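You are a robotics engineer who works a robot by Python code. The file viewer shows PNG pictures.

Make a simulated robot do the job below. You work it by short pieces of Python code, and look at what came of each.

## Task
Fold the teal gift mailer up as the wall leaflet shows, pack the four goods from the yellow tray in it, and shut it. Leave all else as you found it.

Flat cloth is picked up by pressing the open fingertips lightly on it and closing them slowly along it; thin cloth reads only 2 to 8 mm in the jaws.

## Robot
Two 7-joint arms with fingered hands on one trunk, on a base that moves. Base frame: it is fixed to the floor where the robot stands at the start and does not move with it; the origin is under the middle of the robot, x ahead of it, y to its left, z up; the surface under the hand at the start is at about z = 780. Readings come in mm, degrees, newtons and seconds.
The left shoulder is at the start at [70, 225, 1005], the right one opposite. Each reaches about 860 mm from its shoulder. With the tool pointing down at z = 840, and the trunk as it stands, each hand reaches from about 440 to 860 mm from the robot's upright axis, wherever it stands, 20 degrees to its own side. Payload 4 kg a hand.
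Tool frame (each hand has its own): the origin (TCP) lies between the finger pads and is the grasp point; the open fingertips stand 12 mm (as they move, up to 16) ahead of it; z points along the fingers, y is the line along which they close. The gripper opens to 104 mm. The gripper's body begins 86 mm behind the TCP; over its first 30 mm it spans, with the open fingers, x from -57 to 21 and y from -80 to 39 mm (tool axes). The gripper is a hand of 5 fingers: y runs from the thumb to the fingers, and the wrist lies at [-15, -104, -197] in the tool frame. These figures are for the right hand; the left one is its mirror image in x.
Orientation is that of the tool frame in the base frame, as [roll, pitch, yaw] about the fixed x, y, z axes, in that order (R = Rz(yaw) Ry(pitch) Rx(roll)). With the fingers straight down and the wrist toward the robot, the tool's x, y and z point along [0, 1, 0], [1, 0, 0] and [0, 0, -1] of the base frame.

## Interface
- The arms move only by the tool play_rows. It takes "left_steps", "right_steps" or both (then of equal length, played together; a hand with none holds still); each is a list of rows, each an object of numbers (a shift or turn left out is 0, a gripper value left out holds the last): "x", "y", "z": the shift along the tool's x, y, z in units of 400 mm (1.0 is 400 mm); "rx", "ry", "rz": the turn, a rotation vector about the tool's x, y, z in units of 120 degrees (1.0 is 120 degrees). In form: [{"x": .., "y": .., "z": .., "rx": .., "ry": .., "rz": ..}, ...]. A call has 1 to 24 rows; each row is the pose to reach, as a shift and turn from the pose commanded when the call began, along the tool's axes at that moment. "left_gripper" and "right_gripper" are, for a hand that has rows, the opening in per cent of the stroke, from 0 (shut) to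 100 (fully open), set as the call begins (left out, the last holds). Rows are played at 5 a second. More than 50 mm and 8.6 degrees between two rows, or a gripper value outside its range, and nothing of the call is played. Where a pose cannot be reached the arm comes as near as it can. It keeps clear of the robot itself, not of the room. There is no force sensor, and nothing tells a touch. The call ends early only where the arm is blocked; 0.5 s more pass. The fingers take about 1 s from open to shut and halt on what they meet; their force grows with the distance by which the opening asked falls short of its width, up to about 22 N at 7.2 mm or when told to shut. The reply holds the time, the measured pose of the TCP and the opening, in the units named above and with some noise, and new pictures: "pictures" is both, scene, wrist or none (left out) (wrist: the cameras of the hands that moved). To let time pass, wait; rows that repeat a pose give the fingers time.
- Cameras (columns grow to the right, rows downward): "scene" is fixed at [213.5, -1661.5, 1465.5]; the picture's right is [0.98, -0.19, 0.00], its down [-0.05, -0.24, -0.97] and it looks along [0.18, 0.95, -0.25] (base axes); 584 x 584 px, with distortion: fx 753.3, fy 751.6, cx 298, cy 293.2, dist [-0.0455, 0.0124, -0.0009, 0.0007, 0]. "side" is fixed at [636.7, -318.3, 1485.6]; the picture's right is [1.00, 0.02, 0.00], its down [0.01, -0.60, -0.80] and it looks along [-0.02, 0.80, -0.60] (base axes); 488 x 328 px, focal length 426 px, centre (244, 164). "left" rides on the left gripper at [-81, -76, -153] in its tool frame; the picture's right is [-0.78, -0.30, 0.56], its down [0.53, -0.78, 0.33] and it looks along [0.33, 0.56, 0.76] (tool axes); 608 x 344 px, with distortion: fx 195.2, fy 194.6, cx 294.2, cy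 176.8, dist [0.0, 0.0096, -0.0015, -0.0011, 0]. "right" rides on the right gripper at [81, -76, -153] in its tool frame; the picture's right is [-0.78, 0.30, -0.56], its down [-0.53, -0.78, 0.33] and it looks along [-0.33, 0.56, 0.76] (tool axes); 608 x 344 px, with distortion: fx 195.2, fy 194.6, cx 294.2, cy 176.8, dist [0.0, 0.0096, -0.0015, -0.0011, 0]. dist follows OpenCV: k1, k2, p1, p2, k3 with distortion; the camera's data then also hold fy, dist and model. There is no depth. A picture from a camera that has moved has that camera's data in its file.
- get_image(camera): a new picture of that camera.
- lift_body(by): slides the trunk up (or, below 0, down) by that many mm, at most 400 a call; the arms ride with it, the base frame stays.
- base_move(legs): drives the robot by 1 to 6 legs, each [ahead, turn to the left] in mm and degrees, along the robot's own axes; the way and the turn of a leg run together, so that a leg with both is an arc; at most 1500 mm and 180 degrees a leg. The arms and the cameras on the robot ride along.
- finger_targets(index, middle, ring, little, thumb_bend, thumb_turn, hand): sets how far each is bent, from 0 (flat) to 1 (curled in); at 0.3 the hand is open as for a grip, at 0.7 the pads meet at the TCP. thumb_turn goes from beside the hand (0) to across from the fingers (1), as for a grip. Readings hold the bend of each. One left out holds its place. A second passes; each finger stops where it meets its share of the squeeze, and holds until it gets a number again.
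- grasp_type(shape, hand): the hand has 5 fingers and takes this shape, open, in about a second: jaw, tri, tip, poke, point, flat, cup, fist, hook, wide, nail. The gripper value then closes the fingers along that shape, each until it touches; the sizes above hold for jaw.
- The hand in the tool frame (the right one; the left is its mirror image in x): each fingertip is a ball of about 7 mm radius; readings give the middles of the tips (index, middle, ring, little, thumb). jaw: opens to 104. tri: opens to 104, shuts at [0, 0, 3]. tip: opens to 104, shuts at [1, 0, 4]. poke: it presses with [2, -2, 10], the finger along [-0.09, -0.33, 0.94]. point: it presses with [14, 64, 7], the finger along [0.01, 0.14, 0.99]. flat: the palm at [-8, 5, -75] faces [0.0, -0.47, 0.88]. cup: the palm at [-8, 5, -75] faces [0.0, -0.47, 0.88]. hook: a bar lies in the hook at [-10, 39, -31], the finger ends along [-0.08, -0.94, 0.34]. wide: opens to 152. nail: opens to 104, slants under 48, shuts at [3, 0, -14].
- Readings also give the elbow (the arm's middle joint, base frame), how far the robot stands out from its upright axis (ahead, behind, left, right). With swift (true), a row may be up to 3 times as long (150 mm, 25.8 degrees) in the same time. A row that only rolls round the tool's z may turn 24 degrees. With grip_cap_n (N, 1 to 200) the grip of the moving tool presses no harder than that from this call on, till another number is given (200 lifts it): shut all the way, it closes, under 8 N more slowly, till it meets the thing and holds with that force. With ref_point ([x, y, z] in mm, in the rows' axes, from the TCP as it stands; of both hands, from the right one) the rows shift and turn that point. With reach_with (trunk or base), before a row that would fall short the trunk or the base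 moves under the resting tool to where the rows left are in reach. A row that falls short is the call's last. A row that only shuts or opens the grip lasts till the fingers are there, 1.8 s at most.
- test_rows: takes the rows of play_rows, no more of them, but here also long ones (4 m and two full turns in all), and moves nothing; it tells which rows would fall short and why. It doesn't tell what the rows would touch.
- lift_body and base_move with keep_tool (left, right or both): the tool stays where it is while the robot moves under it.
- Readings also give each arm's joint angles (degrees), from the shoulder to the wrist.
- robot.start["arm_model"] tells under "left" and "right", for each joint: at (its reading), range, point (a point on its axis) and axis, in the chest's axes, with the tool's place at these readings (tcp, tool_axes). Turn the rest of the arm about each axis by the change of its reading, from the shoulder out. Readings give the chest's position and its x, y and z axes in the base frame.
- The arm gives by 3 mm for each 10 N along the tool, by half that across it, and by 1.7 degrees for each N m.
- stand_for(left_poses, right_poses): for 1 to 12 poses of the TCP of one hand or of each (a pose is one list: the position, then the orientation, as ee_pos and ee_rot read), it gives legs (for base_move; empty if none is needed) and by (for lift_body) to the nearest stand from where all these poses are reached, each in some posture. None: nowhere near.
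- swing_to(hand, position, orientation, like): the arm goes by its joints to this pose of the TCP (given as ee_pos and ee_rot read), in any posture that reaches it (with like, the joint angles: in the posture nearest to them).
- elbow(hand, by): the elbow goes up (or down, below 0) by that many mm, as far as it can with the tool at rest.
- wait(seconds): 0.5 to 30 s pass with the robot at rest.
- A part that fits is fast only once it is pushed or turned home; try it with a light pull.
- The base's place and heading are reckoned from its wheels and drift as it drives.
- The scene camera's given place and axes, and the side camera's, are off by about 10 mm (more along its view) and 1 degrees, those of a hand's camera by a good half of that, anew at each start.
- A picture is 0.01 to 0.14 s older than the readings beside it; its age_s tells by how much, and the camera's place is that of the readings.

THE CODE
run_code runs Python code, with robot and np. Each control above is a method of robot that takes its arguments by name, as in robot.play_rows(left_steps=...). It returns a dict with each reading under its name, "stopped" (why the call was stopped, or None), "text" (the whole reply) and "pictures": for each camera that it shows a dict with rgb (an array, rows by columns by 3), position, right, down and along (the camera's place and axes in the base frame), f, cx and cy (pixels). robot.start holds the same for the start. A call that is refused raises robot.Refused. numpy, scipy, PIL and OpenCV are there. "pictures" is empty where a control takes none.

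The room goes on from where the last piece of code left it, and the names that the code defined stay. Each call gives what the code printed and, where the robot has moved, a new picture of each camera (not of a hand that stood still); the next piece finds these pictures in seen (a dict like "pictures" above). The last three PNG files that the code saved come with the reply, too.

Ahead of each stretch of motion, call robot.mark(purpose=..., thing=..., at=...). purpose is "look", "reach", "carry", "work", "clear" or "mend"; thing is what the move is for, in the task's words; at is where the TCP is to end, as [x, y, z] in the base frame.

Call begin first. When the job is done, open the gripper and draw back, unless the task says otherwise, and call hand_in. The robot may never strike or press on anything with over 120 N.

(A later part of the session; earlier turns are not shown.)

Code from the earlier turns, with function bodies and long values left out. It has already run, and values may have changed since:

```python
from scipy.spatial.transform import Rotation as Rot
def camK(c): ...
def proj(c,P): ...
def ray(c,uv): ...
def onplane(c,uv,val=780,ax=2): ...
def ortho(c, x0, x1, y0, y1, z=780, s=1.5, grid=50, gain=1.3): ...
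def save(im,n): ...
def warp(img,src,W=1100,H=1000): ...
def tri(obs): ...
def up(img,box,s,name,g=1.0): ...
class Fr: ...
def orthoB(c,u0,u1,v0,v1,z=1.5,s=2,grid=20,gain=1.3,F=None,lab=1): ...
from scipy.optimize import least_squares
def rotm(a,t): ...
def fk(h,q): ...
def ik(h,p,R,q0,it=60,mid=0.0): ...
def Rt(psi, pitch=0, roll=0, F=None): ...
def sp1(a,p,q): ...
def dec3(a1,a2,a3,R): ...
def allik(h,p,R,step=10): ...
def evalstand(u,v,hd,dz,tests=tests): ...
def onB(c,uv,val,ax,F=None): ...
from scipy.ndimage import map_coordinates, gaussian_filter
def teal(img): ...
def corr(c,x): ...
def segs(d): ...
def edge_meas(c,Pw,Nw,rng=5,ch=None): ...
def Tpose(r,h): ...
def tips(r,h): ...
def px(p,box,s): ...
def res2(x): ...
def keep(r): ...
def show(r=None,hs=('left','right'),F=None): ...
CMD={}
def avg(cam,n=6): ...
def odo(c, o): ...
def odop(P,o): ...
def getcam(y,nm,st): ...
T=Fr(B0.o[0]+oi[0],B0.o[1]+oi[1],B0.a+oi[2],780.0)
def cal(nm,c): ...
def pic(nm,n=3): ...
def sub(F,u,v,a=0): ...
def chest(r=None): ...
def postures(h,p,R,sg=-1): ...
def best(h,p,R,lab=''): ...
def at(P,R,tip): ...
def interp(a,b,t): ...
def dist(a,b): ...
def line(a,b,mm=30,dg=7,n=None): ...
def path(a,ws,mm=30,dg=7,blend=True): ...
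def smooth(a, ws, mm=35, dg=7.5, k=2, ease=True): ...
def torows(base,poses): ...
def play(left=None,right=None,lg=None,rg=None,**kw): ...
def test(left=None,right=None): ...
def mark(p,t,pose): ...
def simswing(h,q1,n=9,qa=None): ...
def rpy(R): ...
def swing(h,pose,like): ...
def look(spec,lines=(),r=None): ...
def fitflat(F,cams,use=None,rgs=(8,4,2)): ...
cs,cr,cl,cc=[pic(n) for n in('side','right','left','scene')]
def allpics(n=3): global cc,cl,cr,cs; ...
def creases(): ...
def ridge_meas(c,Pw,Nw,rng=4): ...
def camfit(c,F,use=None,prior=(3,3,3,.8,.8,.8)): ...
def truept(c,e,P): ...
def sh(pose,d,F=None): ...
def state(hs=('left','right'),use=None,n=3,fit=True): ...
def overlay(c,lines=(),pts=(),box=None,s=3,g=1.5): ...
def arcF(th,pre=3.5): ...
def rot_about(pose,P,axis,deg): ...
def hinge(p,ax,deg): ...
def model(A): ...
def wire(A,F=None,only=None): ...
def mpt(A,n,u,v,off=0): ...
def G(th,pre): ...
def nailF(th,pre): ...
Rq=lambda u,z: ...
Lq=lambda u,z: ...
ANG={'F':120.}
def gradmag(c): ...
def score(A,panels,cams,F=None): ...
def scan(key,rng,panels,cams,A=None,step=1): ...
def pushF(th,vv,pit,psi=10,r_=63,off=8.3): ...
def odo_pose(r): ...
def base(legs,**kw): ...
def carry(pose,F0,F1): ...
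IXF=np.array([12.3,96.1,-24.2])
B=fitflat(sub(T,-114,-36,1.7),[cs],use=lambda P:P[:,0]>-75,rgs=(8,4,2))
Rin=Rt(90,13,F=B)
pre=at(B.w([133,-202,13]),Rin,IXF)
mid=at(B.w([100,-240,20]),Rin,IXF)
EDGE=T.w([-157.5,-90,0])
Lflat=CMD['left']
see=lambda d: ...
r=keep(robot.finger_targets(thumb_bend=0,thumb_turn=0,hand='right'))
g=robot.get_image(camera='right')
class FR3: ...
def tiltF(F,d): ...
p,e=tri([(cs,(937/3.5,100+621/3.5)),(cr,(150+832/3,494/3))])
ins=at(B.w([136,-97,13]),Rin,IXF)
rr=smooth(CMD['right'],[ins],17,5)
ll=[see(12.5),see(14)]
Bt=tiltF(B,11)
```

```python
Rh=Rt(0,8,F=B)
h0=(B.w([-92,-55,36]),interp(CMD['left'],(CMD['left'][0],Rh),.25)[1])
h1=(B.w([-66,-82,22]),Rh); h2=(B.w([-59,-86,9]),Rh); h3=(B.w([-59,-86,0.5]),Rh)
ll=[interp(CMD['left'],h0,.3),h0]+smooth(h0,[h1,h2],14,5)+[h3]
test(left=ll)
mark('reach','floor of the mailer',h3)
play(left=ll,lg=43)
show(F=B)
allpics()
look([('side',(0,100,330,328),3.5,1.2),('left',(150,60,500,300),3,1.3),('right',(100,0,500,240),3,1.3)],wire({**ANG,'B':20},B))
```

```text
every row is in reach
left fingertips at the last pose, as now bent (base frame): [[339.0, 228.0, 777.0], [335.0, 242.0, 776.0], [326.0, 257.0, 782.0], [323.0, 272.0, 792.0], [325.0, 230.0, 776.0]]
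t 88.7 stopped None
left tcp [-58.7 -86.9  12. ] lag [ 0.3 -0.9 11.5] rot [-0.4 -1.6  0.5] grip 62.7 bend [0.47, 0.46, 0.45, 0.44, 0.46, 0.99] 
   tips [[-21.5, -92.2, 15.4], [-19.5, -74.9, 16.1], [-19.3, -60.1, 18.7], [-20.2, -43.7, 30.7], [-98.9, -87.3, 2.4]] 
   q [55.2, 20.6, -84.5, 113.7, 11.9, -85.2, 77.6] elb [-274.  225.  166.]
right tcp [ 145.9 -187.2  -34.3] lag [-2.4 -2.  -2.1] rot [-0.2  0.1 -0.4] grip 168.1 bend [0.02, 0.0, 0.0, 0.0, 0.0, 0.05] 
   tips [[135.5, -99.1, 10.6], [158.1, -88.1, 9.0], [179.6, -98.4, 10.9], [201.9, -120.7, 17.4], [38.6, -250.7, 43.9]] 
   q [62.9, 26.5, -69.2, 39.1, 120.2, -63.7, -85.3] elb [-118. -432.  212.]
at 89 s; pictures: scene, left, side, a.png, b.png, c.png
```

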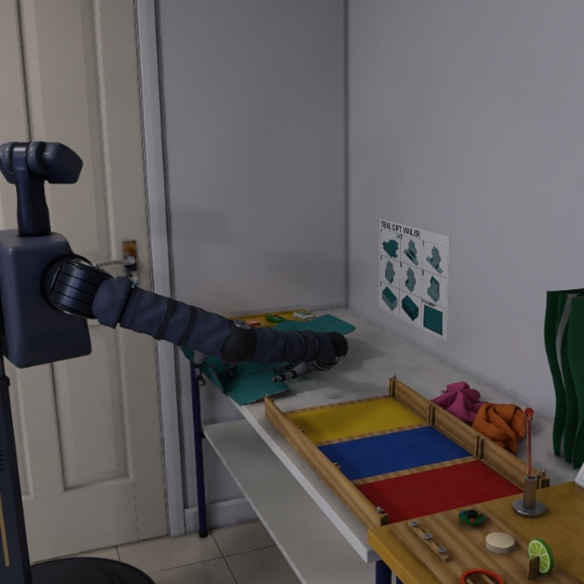

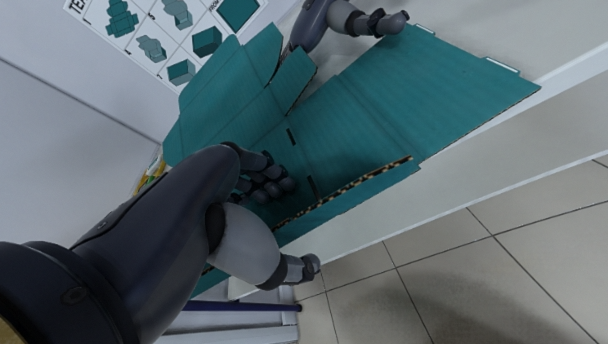

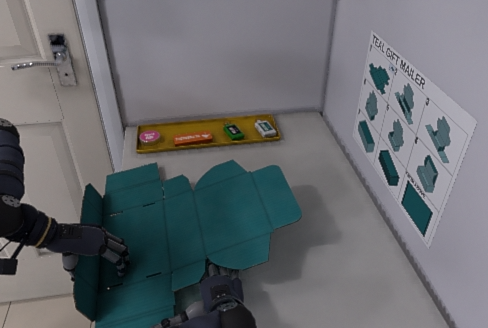

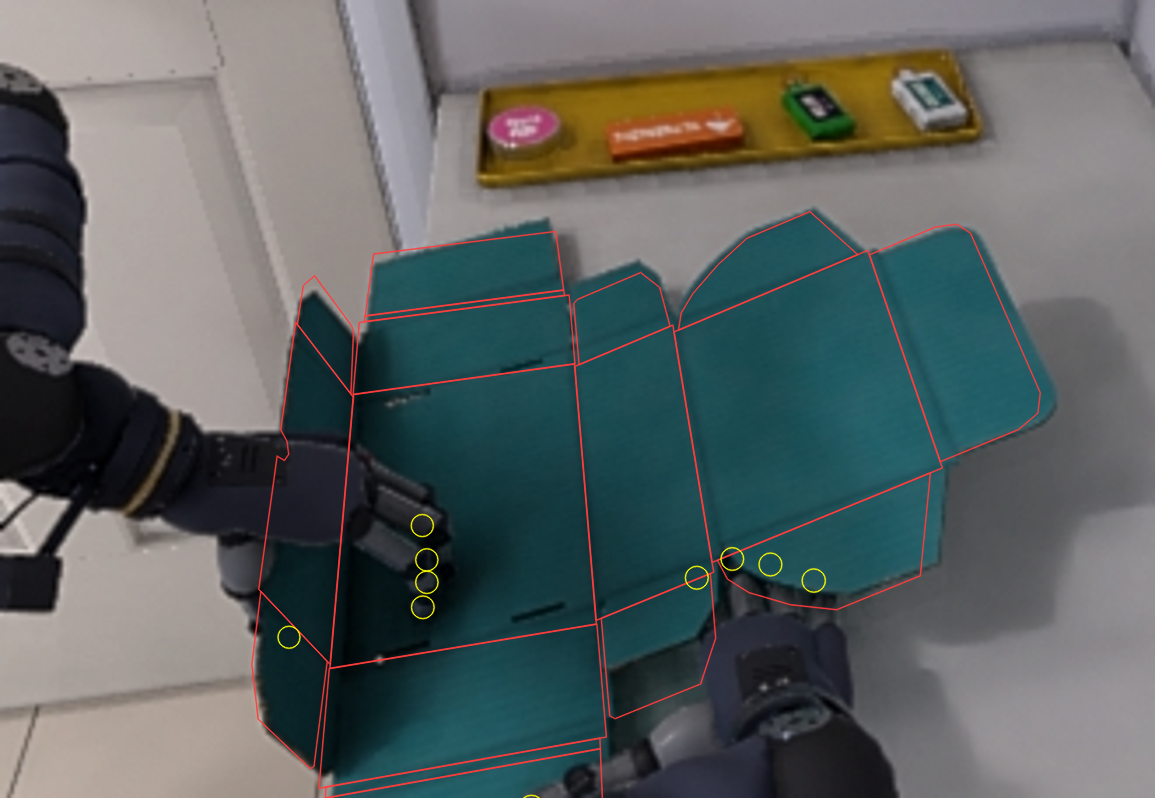

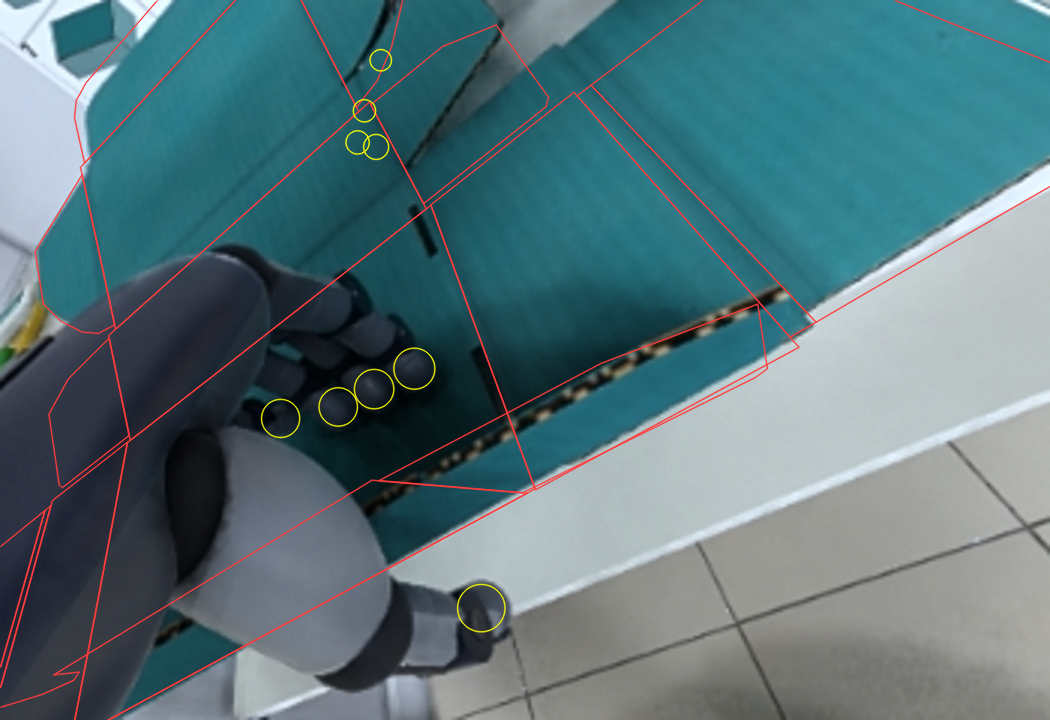

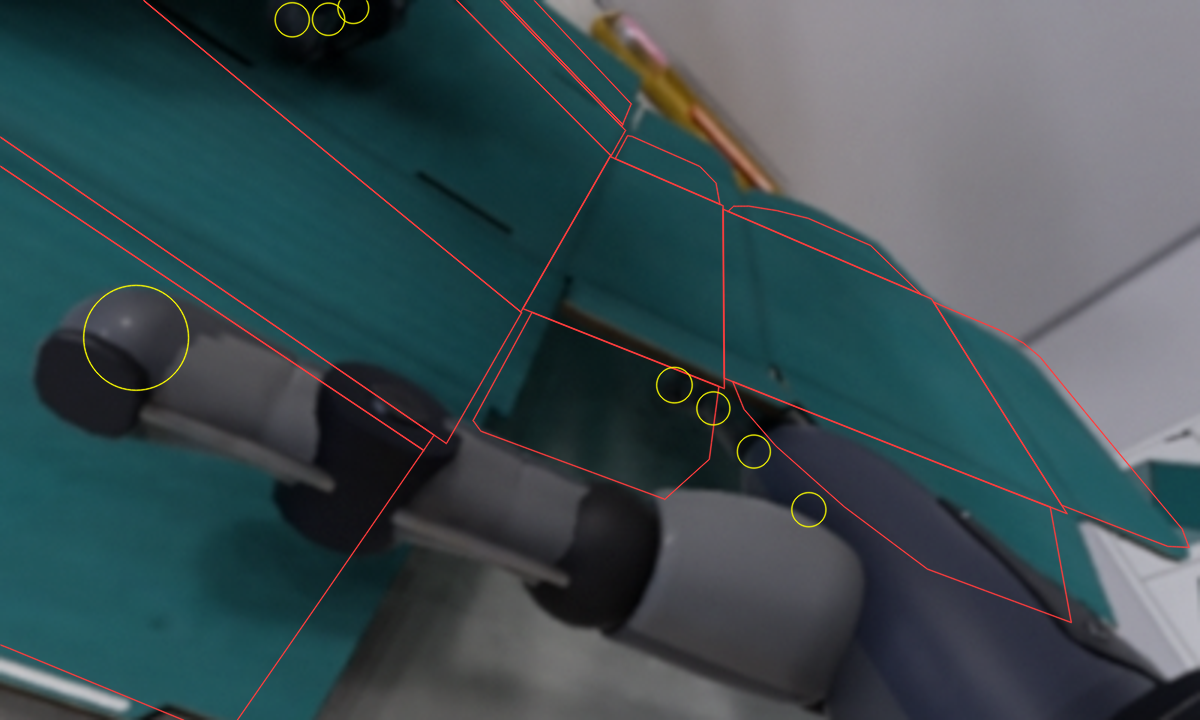

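```python
FREE={'F':[1,6],'K':range(7),'efl':range(5),'efr':range(5),'ebl':range(5),'ebr':range(5),'Sl':[0,2],'Sr':[0,2],'Il':range(3),'Ir':range(3),'Dl':range(6),'Dr':range(6)}
def outline(A,only=None,step=7,extra=None):
    Mo=model(A);P=[];Tn=[];N=[]
    E=dict(FREE); E.update(extra or {})
    for n,idx in E.items():
        if only is not None and n not in only: continue
        p,M=Mo[n]; cen=p.mean(0); nz=M[:3,2]
        for i in idx:
            a,b=p[i],p[(i+1)%len(p)]; L=np.linalg.norm(b-a); k=int(round(L/step+1e-6))
            if L<12: continue
            t=(b-a)/L; nn=np.cross(t,nz); nn*=np.sign(nn@(a-cen))
            for s in (np.arange(k)+.5)/k: P.append(a+s*(b-a));Tn.append(t);N.append(nn)
    return np.array(P),np.array(Tn),np.array(N)
def emeas(c,Pw,Tw,Nw,rng,thr=22):
    ch=c['rgb'][...,0].astype(float); TL=teal(c['rgb'])
    p=proj(c,Pw); n=proj(c,Pw+Nw)-p; tt=proj(c,Pw+Tw)-p
    tt/=np.linalg.norm(tt,axis=1,keepdims=True); m=np.c_[-tt[:,1],tt[:,0]]; m*=np.sign((m*n).sum(1))[:,None]
    s=np.arange(-rng-2,rng+2.01,.25);out=[]
    for i in range(len(p)):
        if not np.isfinite(p[i]).all() or not np.isfinite(m[i]).all() or not(4<p[i,0]<ch.shape[1]-4 and 4<p[i,1]<ch.shape[0]-4):continue
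        pr=np.mean([map_coordinates(ch,[p[i,1]+s*m[i,1]+k*tt[i,1],p[i,0]+s*m[i,0]+k*tt[i,0]],order=1,mode='nearest') for k in(-1,0,1)],0)
        tl=map_coordinates(TL,[p[i,1]+s*m[i,1],p[i,0]+s*m[i,0]],order=1,mode='nearest')
        g=pr[8:]-pr[:-8]; j=g.argmax()
        if g[j]<thr or tl[max(j-3,0)]<14 or j<2 or j>len(g)-3: continue
        lo,hi=pr[max(j-3,0)],pr[min(j+11,len(pr)-1)]; k=np.argmax(pr[j:]>(lo+hi)/2)+j
        sk=s[k-1]+.25*((lo+hi)/2-pr[k-1])/(pr[k]-pr[k-1]+1e-9)
        out.append((i,p[i]+sk*m[i],m[i]))
    return out
def frameA(A):
    F=sub(T,A['u'],A['v'],A['yaw']); F=tiltF(F,A.get('tilt',0))
    Q=Rot.from_rotvec(np.radians(A.get('roll',0))*F.R[:,0]).as_matrix()
    return FR3(Q@F.R,F.o+[0,0,A.get('z',0)])
def gfit(A,keys,cams,rgs=(8,5,3,2),only=None,extra=None,prior=.02,verbose=True):
    A=dict(A); x0=np.array([A.get(k,0.) for k in keys],float); x=x0.copy()
    for rg in rgs:
        A.update(zip(keys,x)); P,Tn,N=outline(A,only,extra=extra); F=frameA(A)
        M=[emeas(c,F.w(P),Tn@F.R.T,N@F.R.T,rg) for c in cams]
        M=[(np.array([a[0] for a in m],int),np.array([a[1] for a in m]).reshape(-1,2),np.array([a[2] for a in m]).reshape(-1,2)) for m in M]
        def f(x):
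            A2={**A,**dict(zip(keys,x))}; Pw=frameA(A2).w(outline(A2,only,extra=extra)[0])
            return np.concatenate([np.nan_to_num(((proj(c,Pw[i])-q)*m).sum(1)) for c,(i,q,m) in zip(cams,M) if len(i)]+[prior*(x-x0)])
        o=least_squares(f,x,loss='cauchy',f_scale=max(.5,rg/5),diff_step=None,x_scale=1.); x=o.x
    A.update(zip(keys,map(float,x)))
    sd=np.sqrt(np.diag(np.linalg.pinv(o.jac.T@o.jac)))*.5
    if verbose: print(' '.join(f'{k}={v:.1f}±{s:.1f}' for k,v,s in zip(keys,x,sd)),'n',[len(m[0]) for m in M],'med',np.median(np.abs(o.fun)).round(2))
    return A
def wireA(A,only=None): return wire(A,frameA(A),only)
A=dict(ANG,u=-114,v=-35,yaw=2.3,tilt=5,B=14,ebr=20,L=0,Dr=0)
A=gfit(A,['u','v','yaw','tilt','F','B','L','ebr','Dr'],[cs,cc,cl])
SHOWTIPS=False
save(overlay(cs,wireA(A),[],(0,100,330,328),3.5,1.2),'a.png')
save(overlay(cl,wireA(A),[],(150,0,560,300),2.8,1.2),'b.png')
save(overlay(cr,wireA(A),[],(0,0,520,240),2.3,1.2),'c.png')
```

```text
u=-113.0±0.1 v=-39.0±0.2 yaw=3.0±0.0 tilt=9.4±0.1 F=77.5±0.2 B=5.9±0.6 L=-1.2±0.7 ebr=14.4±0.7 Dr=0.6±0.5 n [175, 115, 164] med 0.34
at 89 s; pictures: a.png, b.png, c.png
```

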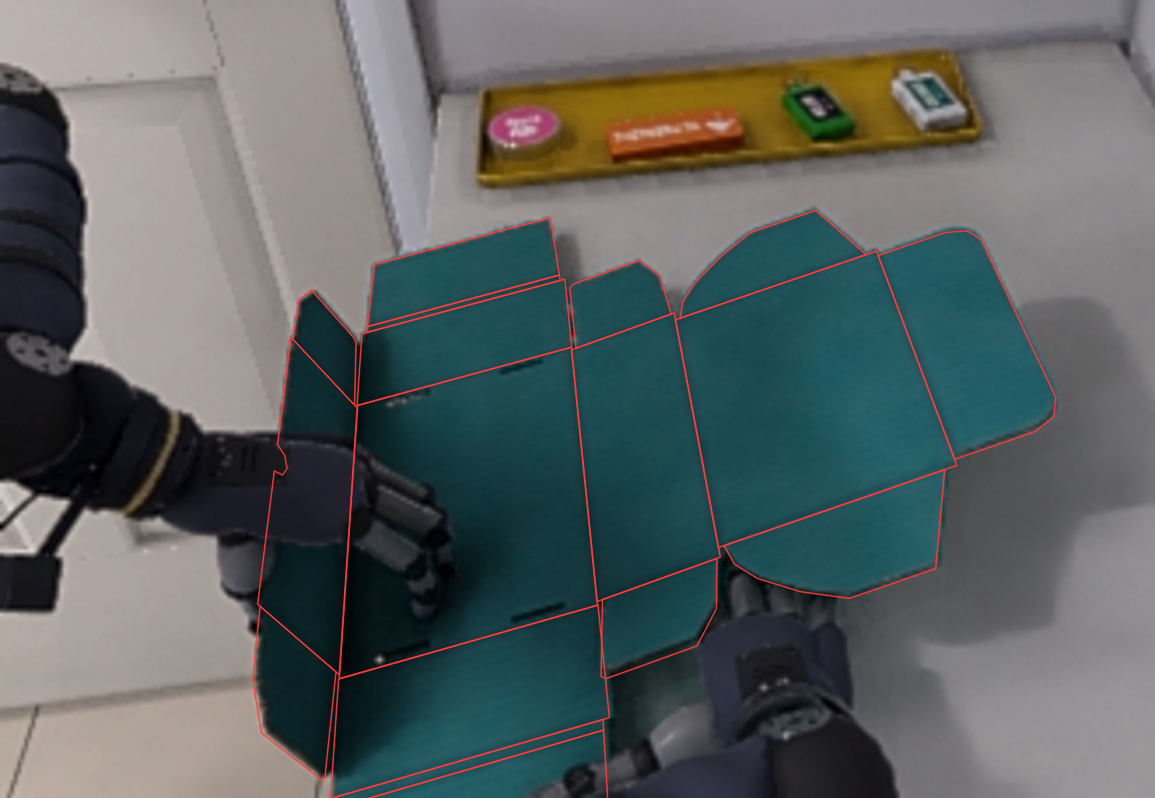

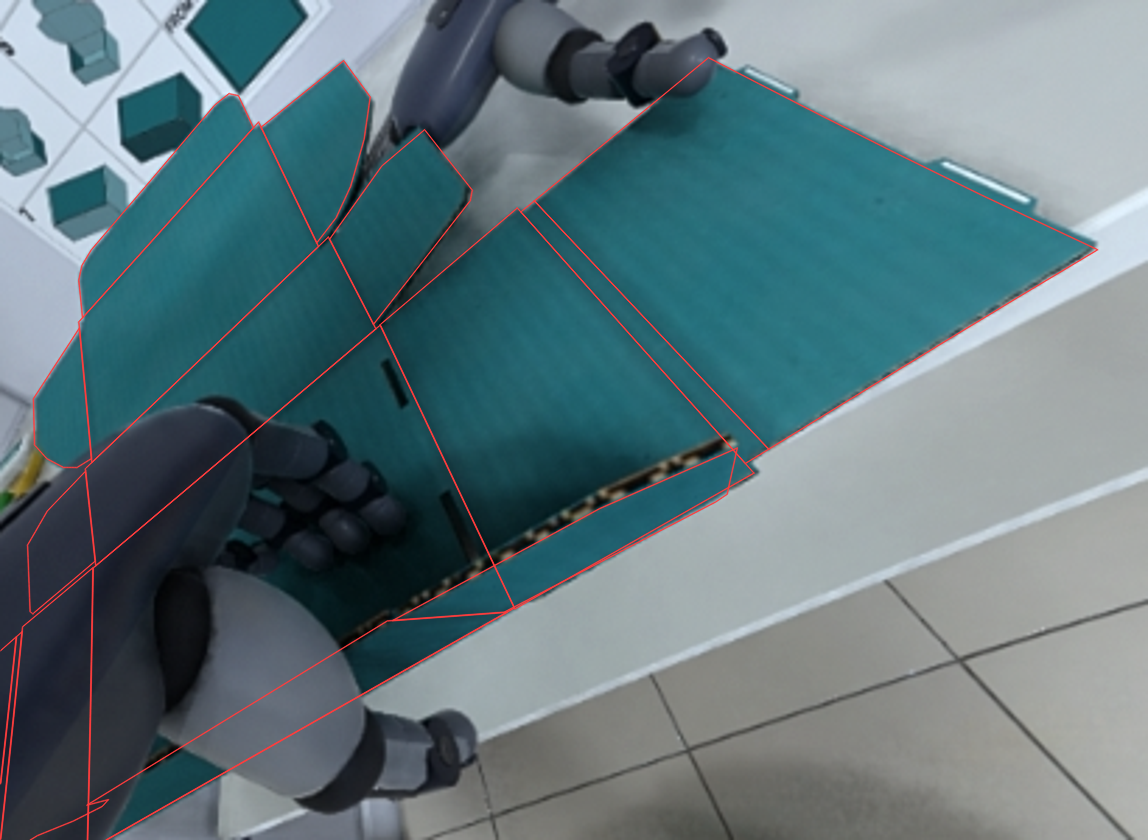

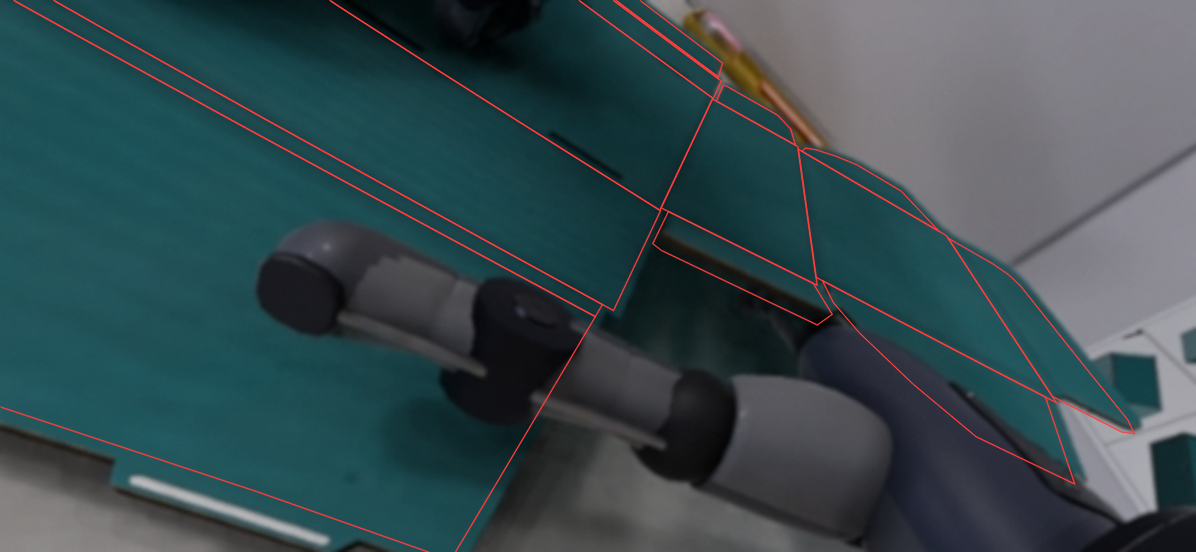

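```python
mark('work','floor of the mailer',CMD['left'])
r=keep(robot.finger_targets(thumb_bend=0.12,hand='left'))
show(F=B,hs=('left',))
allpics()
A2=gfit({**A,'tilt':1,'B':18,'ebr':22,'F':73},['u','v','yaw','tilt','F','B','L','ebr','Dr'],[cs,cc,cl])
save(overlay(cs,wireA(A2),[],(0,100,330,328),3.5,1.2),'a.png')
save(overlay(cl,wireA(A2),[],(150,0,560,300),2.8,1.2),'b.png')
```

```text
t 89.7 stopped None
left tcp [-57.6 -87.6  11.4] lag [ 1.4 -1.6 10.9] rot [-0.4 -1.8  0.2] grip 100.8 bend [0.48, 0.46, 0.45, 0.44, 0.0, 1.0] 
   tips [[-20.3, -91.5, 16.0], [-18.8, -75.6, 15.7], [-18.1, -60.9, 18.3], [-19.0, -44.6, 30.3], [-136.0, -82.0, 6.5]] 
   q [55.1, 20.5, -84.6, 113.6, 11.6, -85.1, 77.7] elb [-276.  228.  164.]
u=-112.8±0.1 v=-40.0±0.2 yaw=3.1±0.0 tilt=9.1±0.1 F=79.6±0.2 B=5.9±0.5 L=-0.8±0.5 ebr=15.3±0.7 Dr=0.8±0.5 n [174, 124, 163] med 0.25
at 90 s; pictures: scene, left, side, a.png, b.png
```

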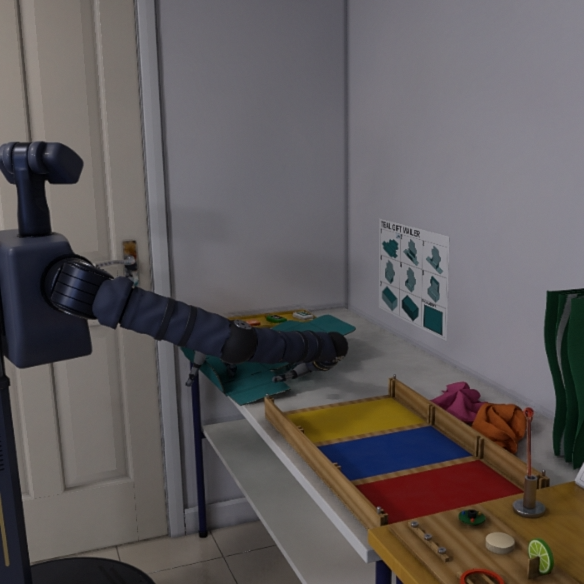

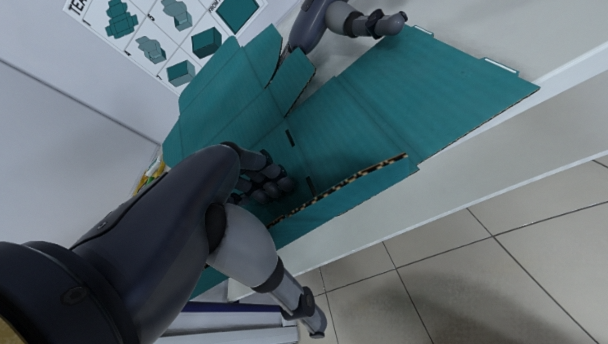

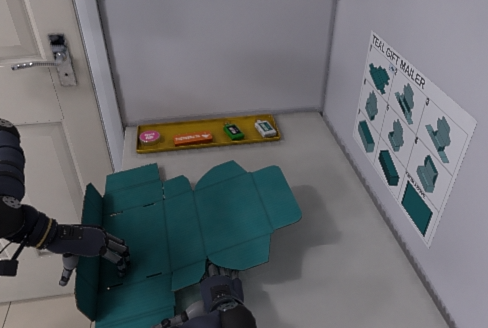

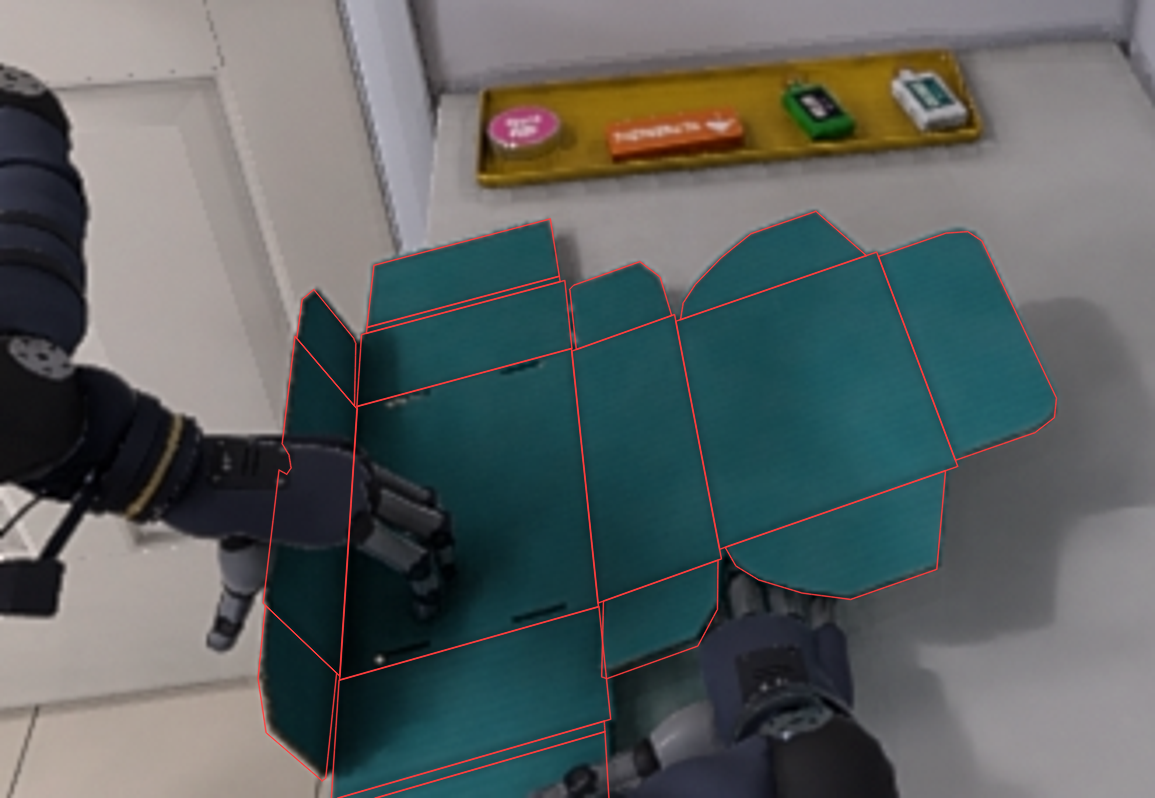

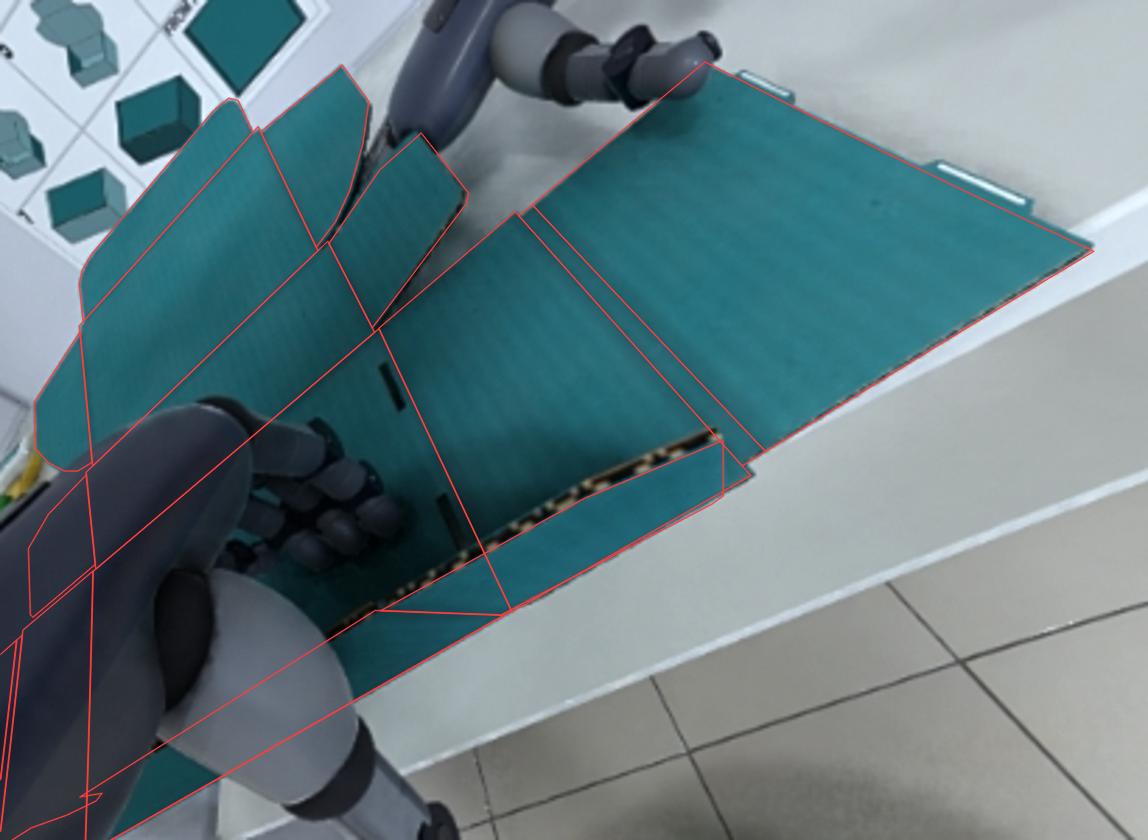

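```python
r=keep(robot.finger_targets(thumb_turn=0,hand='left'))
show(F=B,hs=('left',))
allpics()
A3=gfit({**A2,'tilt':3,'B':16,'ebr':20,'F':73},['u','v','yaw','tilt','F','B','L','ebr','Dr'],[cs,cc,cl])
save(overlay(cs,wireA(A3),[],(0,100,330,328),3.5,1.2),'a.png')
save(overlay(cl,wireA(A3),[],(150,0,560,300),2.8,1.2),'b.png')
```

```text
t 91.0 stopped None
left tcp [-57.6 -87.2  10.8] lag [ 1.4 -1.2 10.3] rot [-0.4 -1.9  0.2] grip 108.8 bend [0.48, 0.47, 0.45, 0.44, 0.0, 0.8] 
   tips [[-21.4, -91.9, 14.8], [-19.6, -75.2, 15.7], [-18.1, -60.5, 17.7], [-19.0, -44.2, 29.8], [-142.8, -113.2, 10.5]] 
   q [55.1, 20.6, -84.7, 113.6, 11.3, -84.9, 77.8] elb [-277.  230.  166.]
u=-112.5±0.1 v=-39.9±0.2 yaw=3.2±0.0 tilt=8.1±0.1 F=79.7±0.2 B=7.9±0.5 L=-1.0±0.6 ebr=17.3±0.9 Dr=0.7±0.5 n [168, 119, 164] med 0.28
at 91 s; pictures: scene, left, side, a.png, b.png
```

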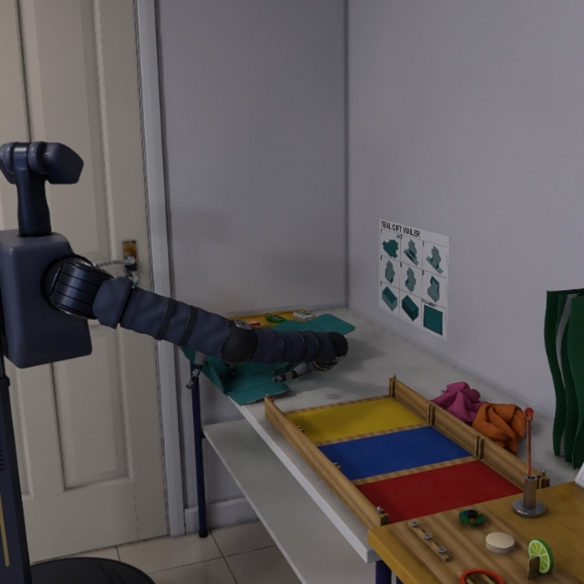

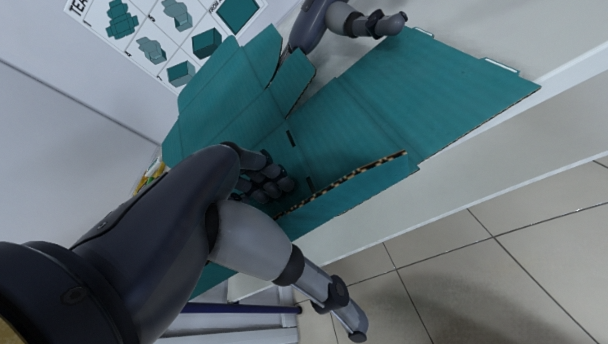

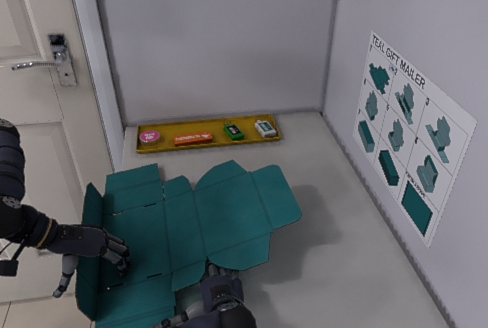

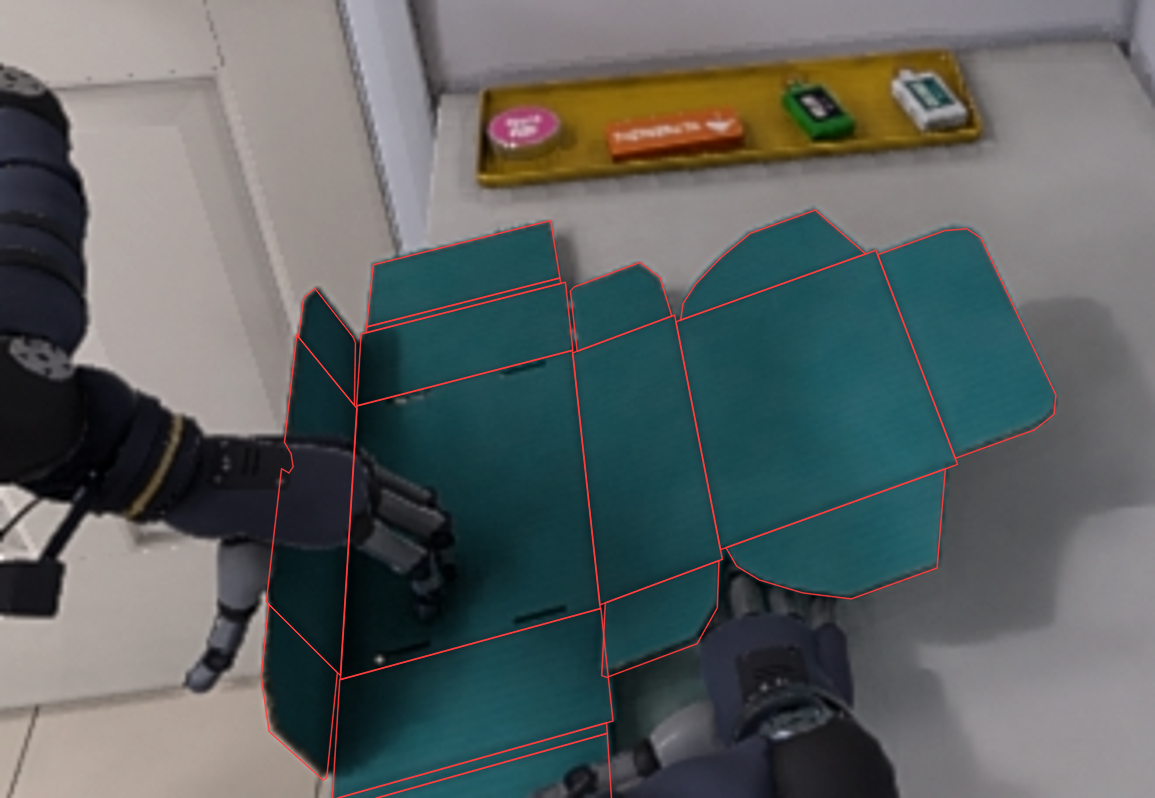

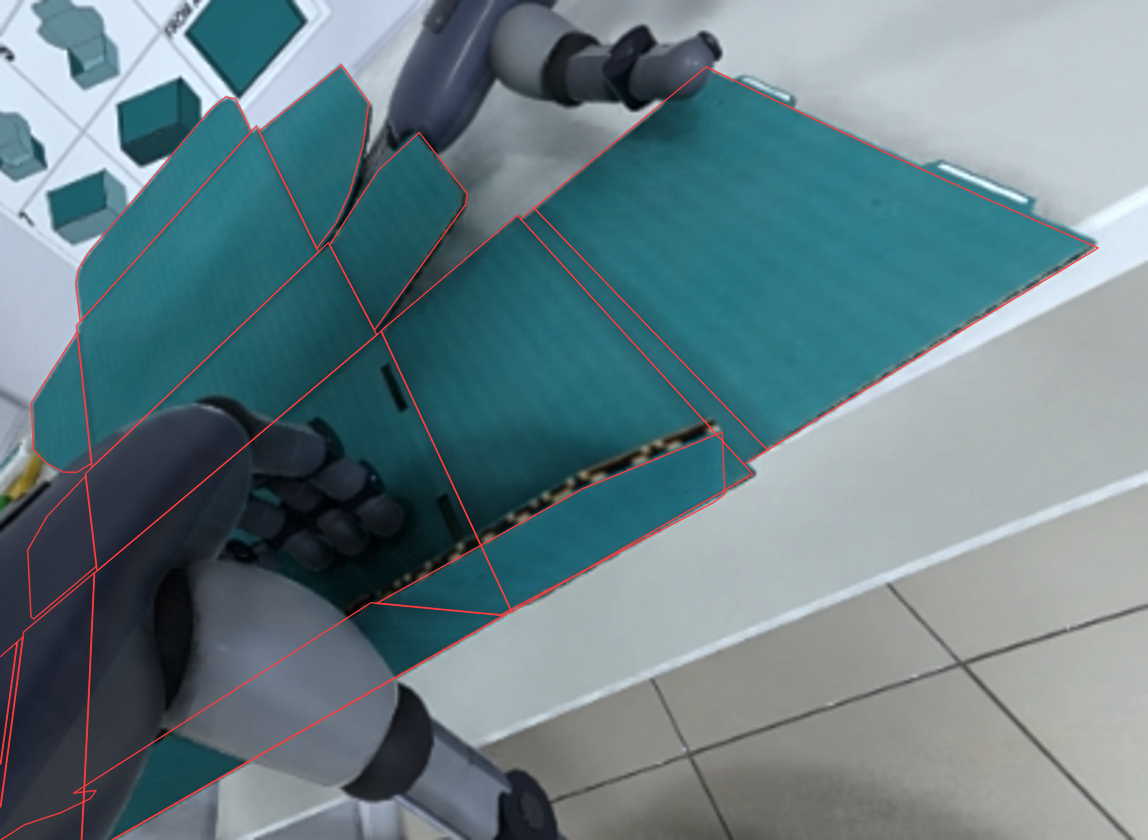

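```python
B=sub(T,A3['u'],A3['v'],A3['yaw'])
print('index now',B.l(CMD['right'][0]+CMD['right'][1]@IXF).round(1))
def pushB(th,cz,psi,pit,vv=-96,r_=62,off=8.3,cu=74.7):
    t=np.radians(th); return at(B.w([cu+r_*np.cos(t)+off*np.sin(t),vv,cz+r_*np.sin(t)-off*np.cos(t)+2]),Rt(psi,pit,F=B),IXF)
ws=[pushB(20,10,91,13),pushB(36,10,94,13),pushB(52,10,97,12)]
rr=smooth(CMD['right'],ws,9,3,k=1)
print(len(rr)); test(right=rr)
mark('work','back wall of the mailer',ws[-1])
play(right=rr)
show(F=B)
allpics()
A4=gfit({**A3,'tilt':4,'B':54,'ebr':10,'F':75},['u','v','yaw','tilt','F','B','L','ebr','Dr'],[cs,cc,cl],rgs=(14,8,5,3,2))
save(overlay(cs,wireA(A4),[],(0,50,330,328),3.3,1.2),'a.png')
save(overlay(cl,wireA(A4),[],(100,0,560,344),2.5,1.2),'b.png')
```

```text
index now [131.  -94.2  13. ]
7
every row is in reach
right fingertips at the last pose, as now bent (base frame): [[516.0, 260.0, 833.0], [533.0, 278.0, 832.0], [557.0, 277.0, 834.0], [586.0, 264.0, 841.0], [482.0, 83.0, 869.0]]
t 92.9 stopped None
left tcp [-62.9 -82.2  14.5] lag [ 0.8 -2.3 14. ] rot [-0.6 -2.8  0.3] grip 128.3 bend [0.49, 0.48, 0.45, 0.44, 0.0, 0.41] 
   tips [[-27.2, -86.6, 19.1], [-25.8, -70.5, 19.2], [-23.1, -56.1, 22.0], [-23.9, -39.7, 33.9], [-146.6, -159.5, 48.5]] 
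   q [55.2, 20.6, -84.6, 114.2, 10.8, -85.2, 78.0] elb [-275.  238.  167.]
right tcp [ 141.1 -183.1    9.2] lag [-1.4 -0.3 -2.9] rot [-0.2  0.1 -0.2] grip 167.9 bend [0.02, 0.0, 0.0, 0.0, 0.0, 0.05] 
   tips [[119.8, -95.9, 51.6], [138.5, -82.8, 49.2], [163.3, -90.0, 52.8], [188.2, -109.2, 59.7], [42.5, -258.3, 88.5]] 
   q [68.4, 24.0, -68.9, 34.7, 118.8, -73.9, -88.6] elb [-116. -407.  237.]
u=-113.3±0.1 v=-41.6±0.1 yaw=3.9±0.0 tilt=18.1±0.1 F=72.2±0.2 B=13.7±0.4 L=-1.3±0.4 ebr=26.7±0.5 Dr=-1.4±0.6 n [176, 102, 179] med 0.3
at 93 s; pictures: scene, right, left, side, a.png, b.png
```

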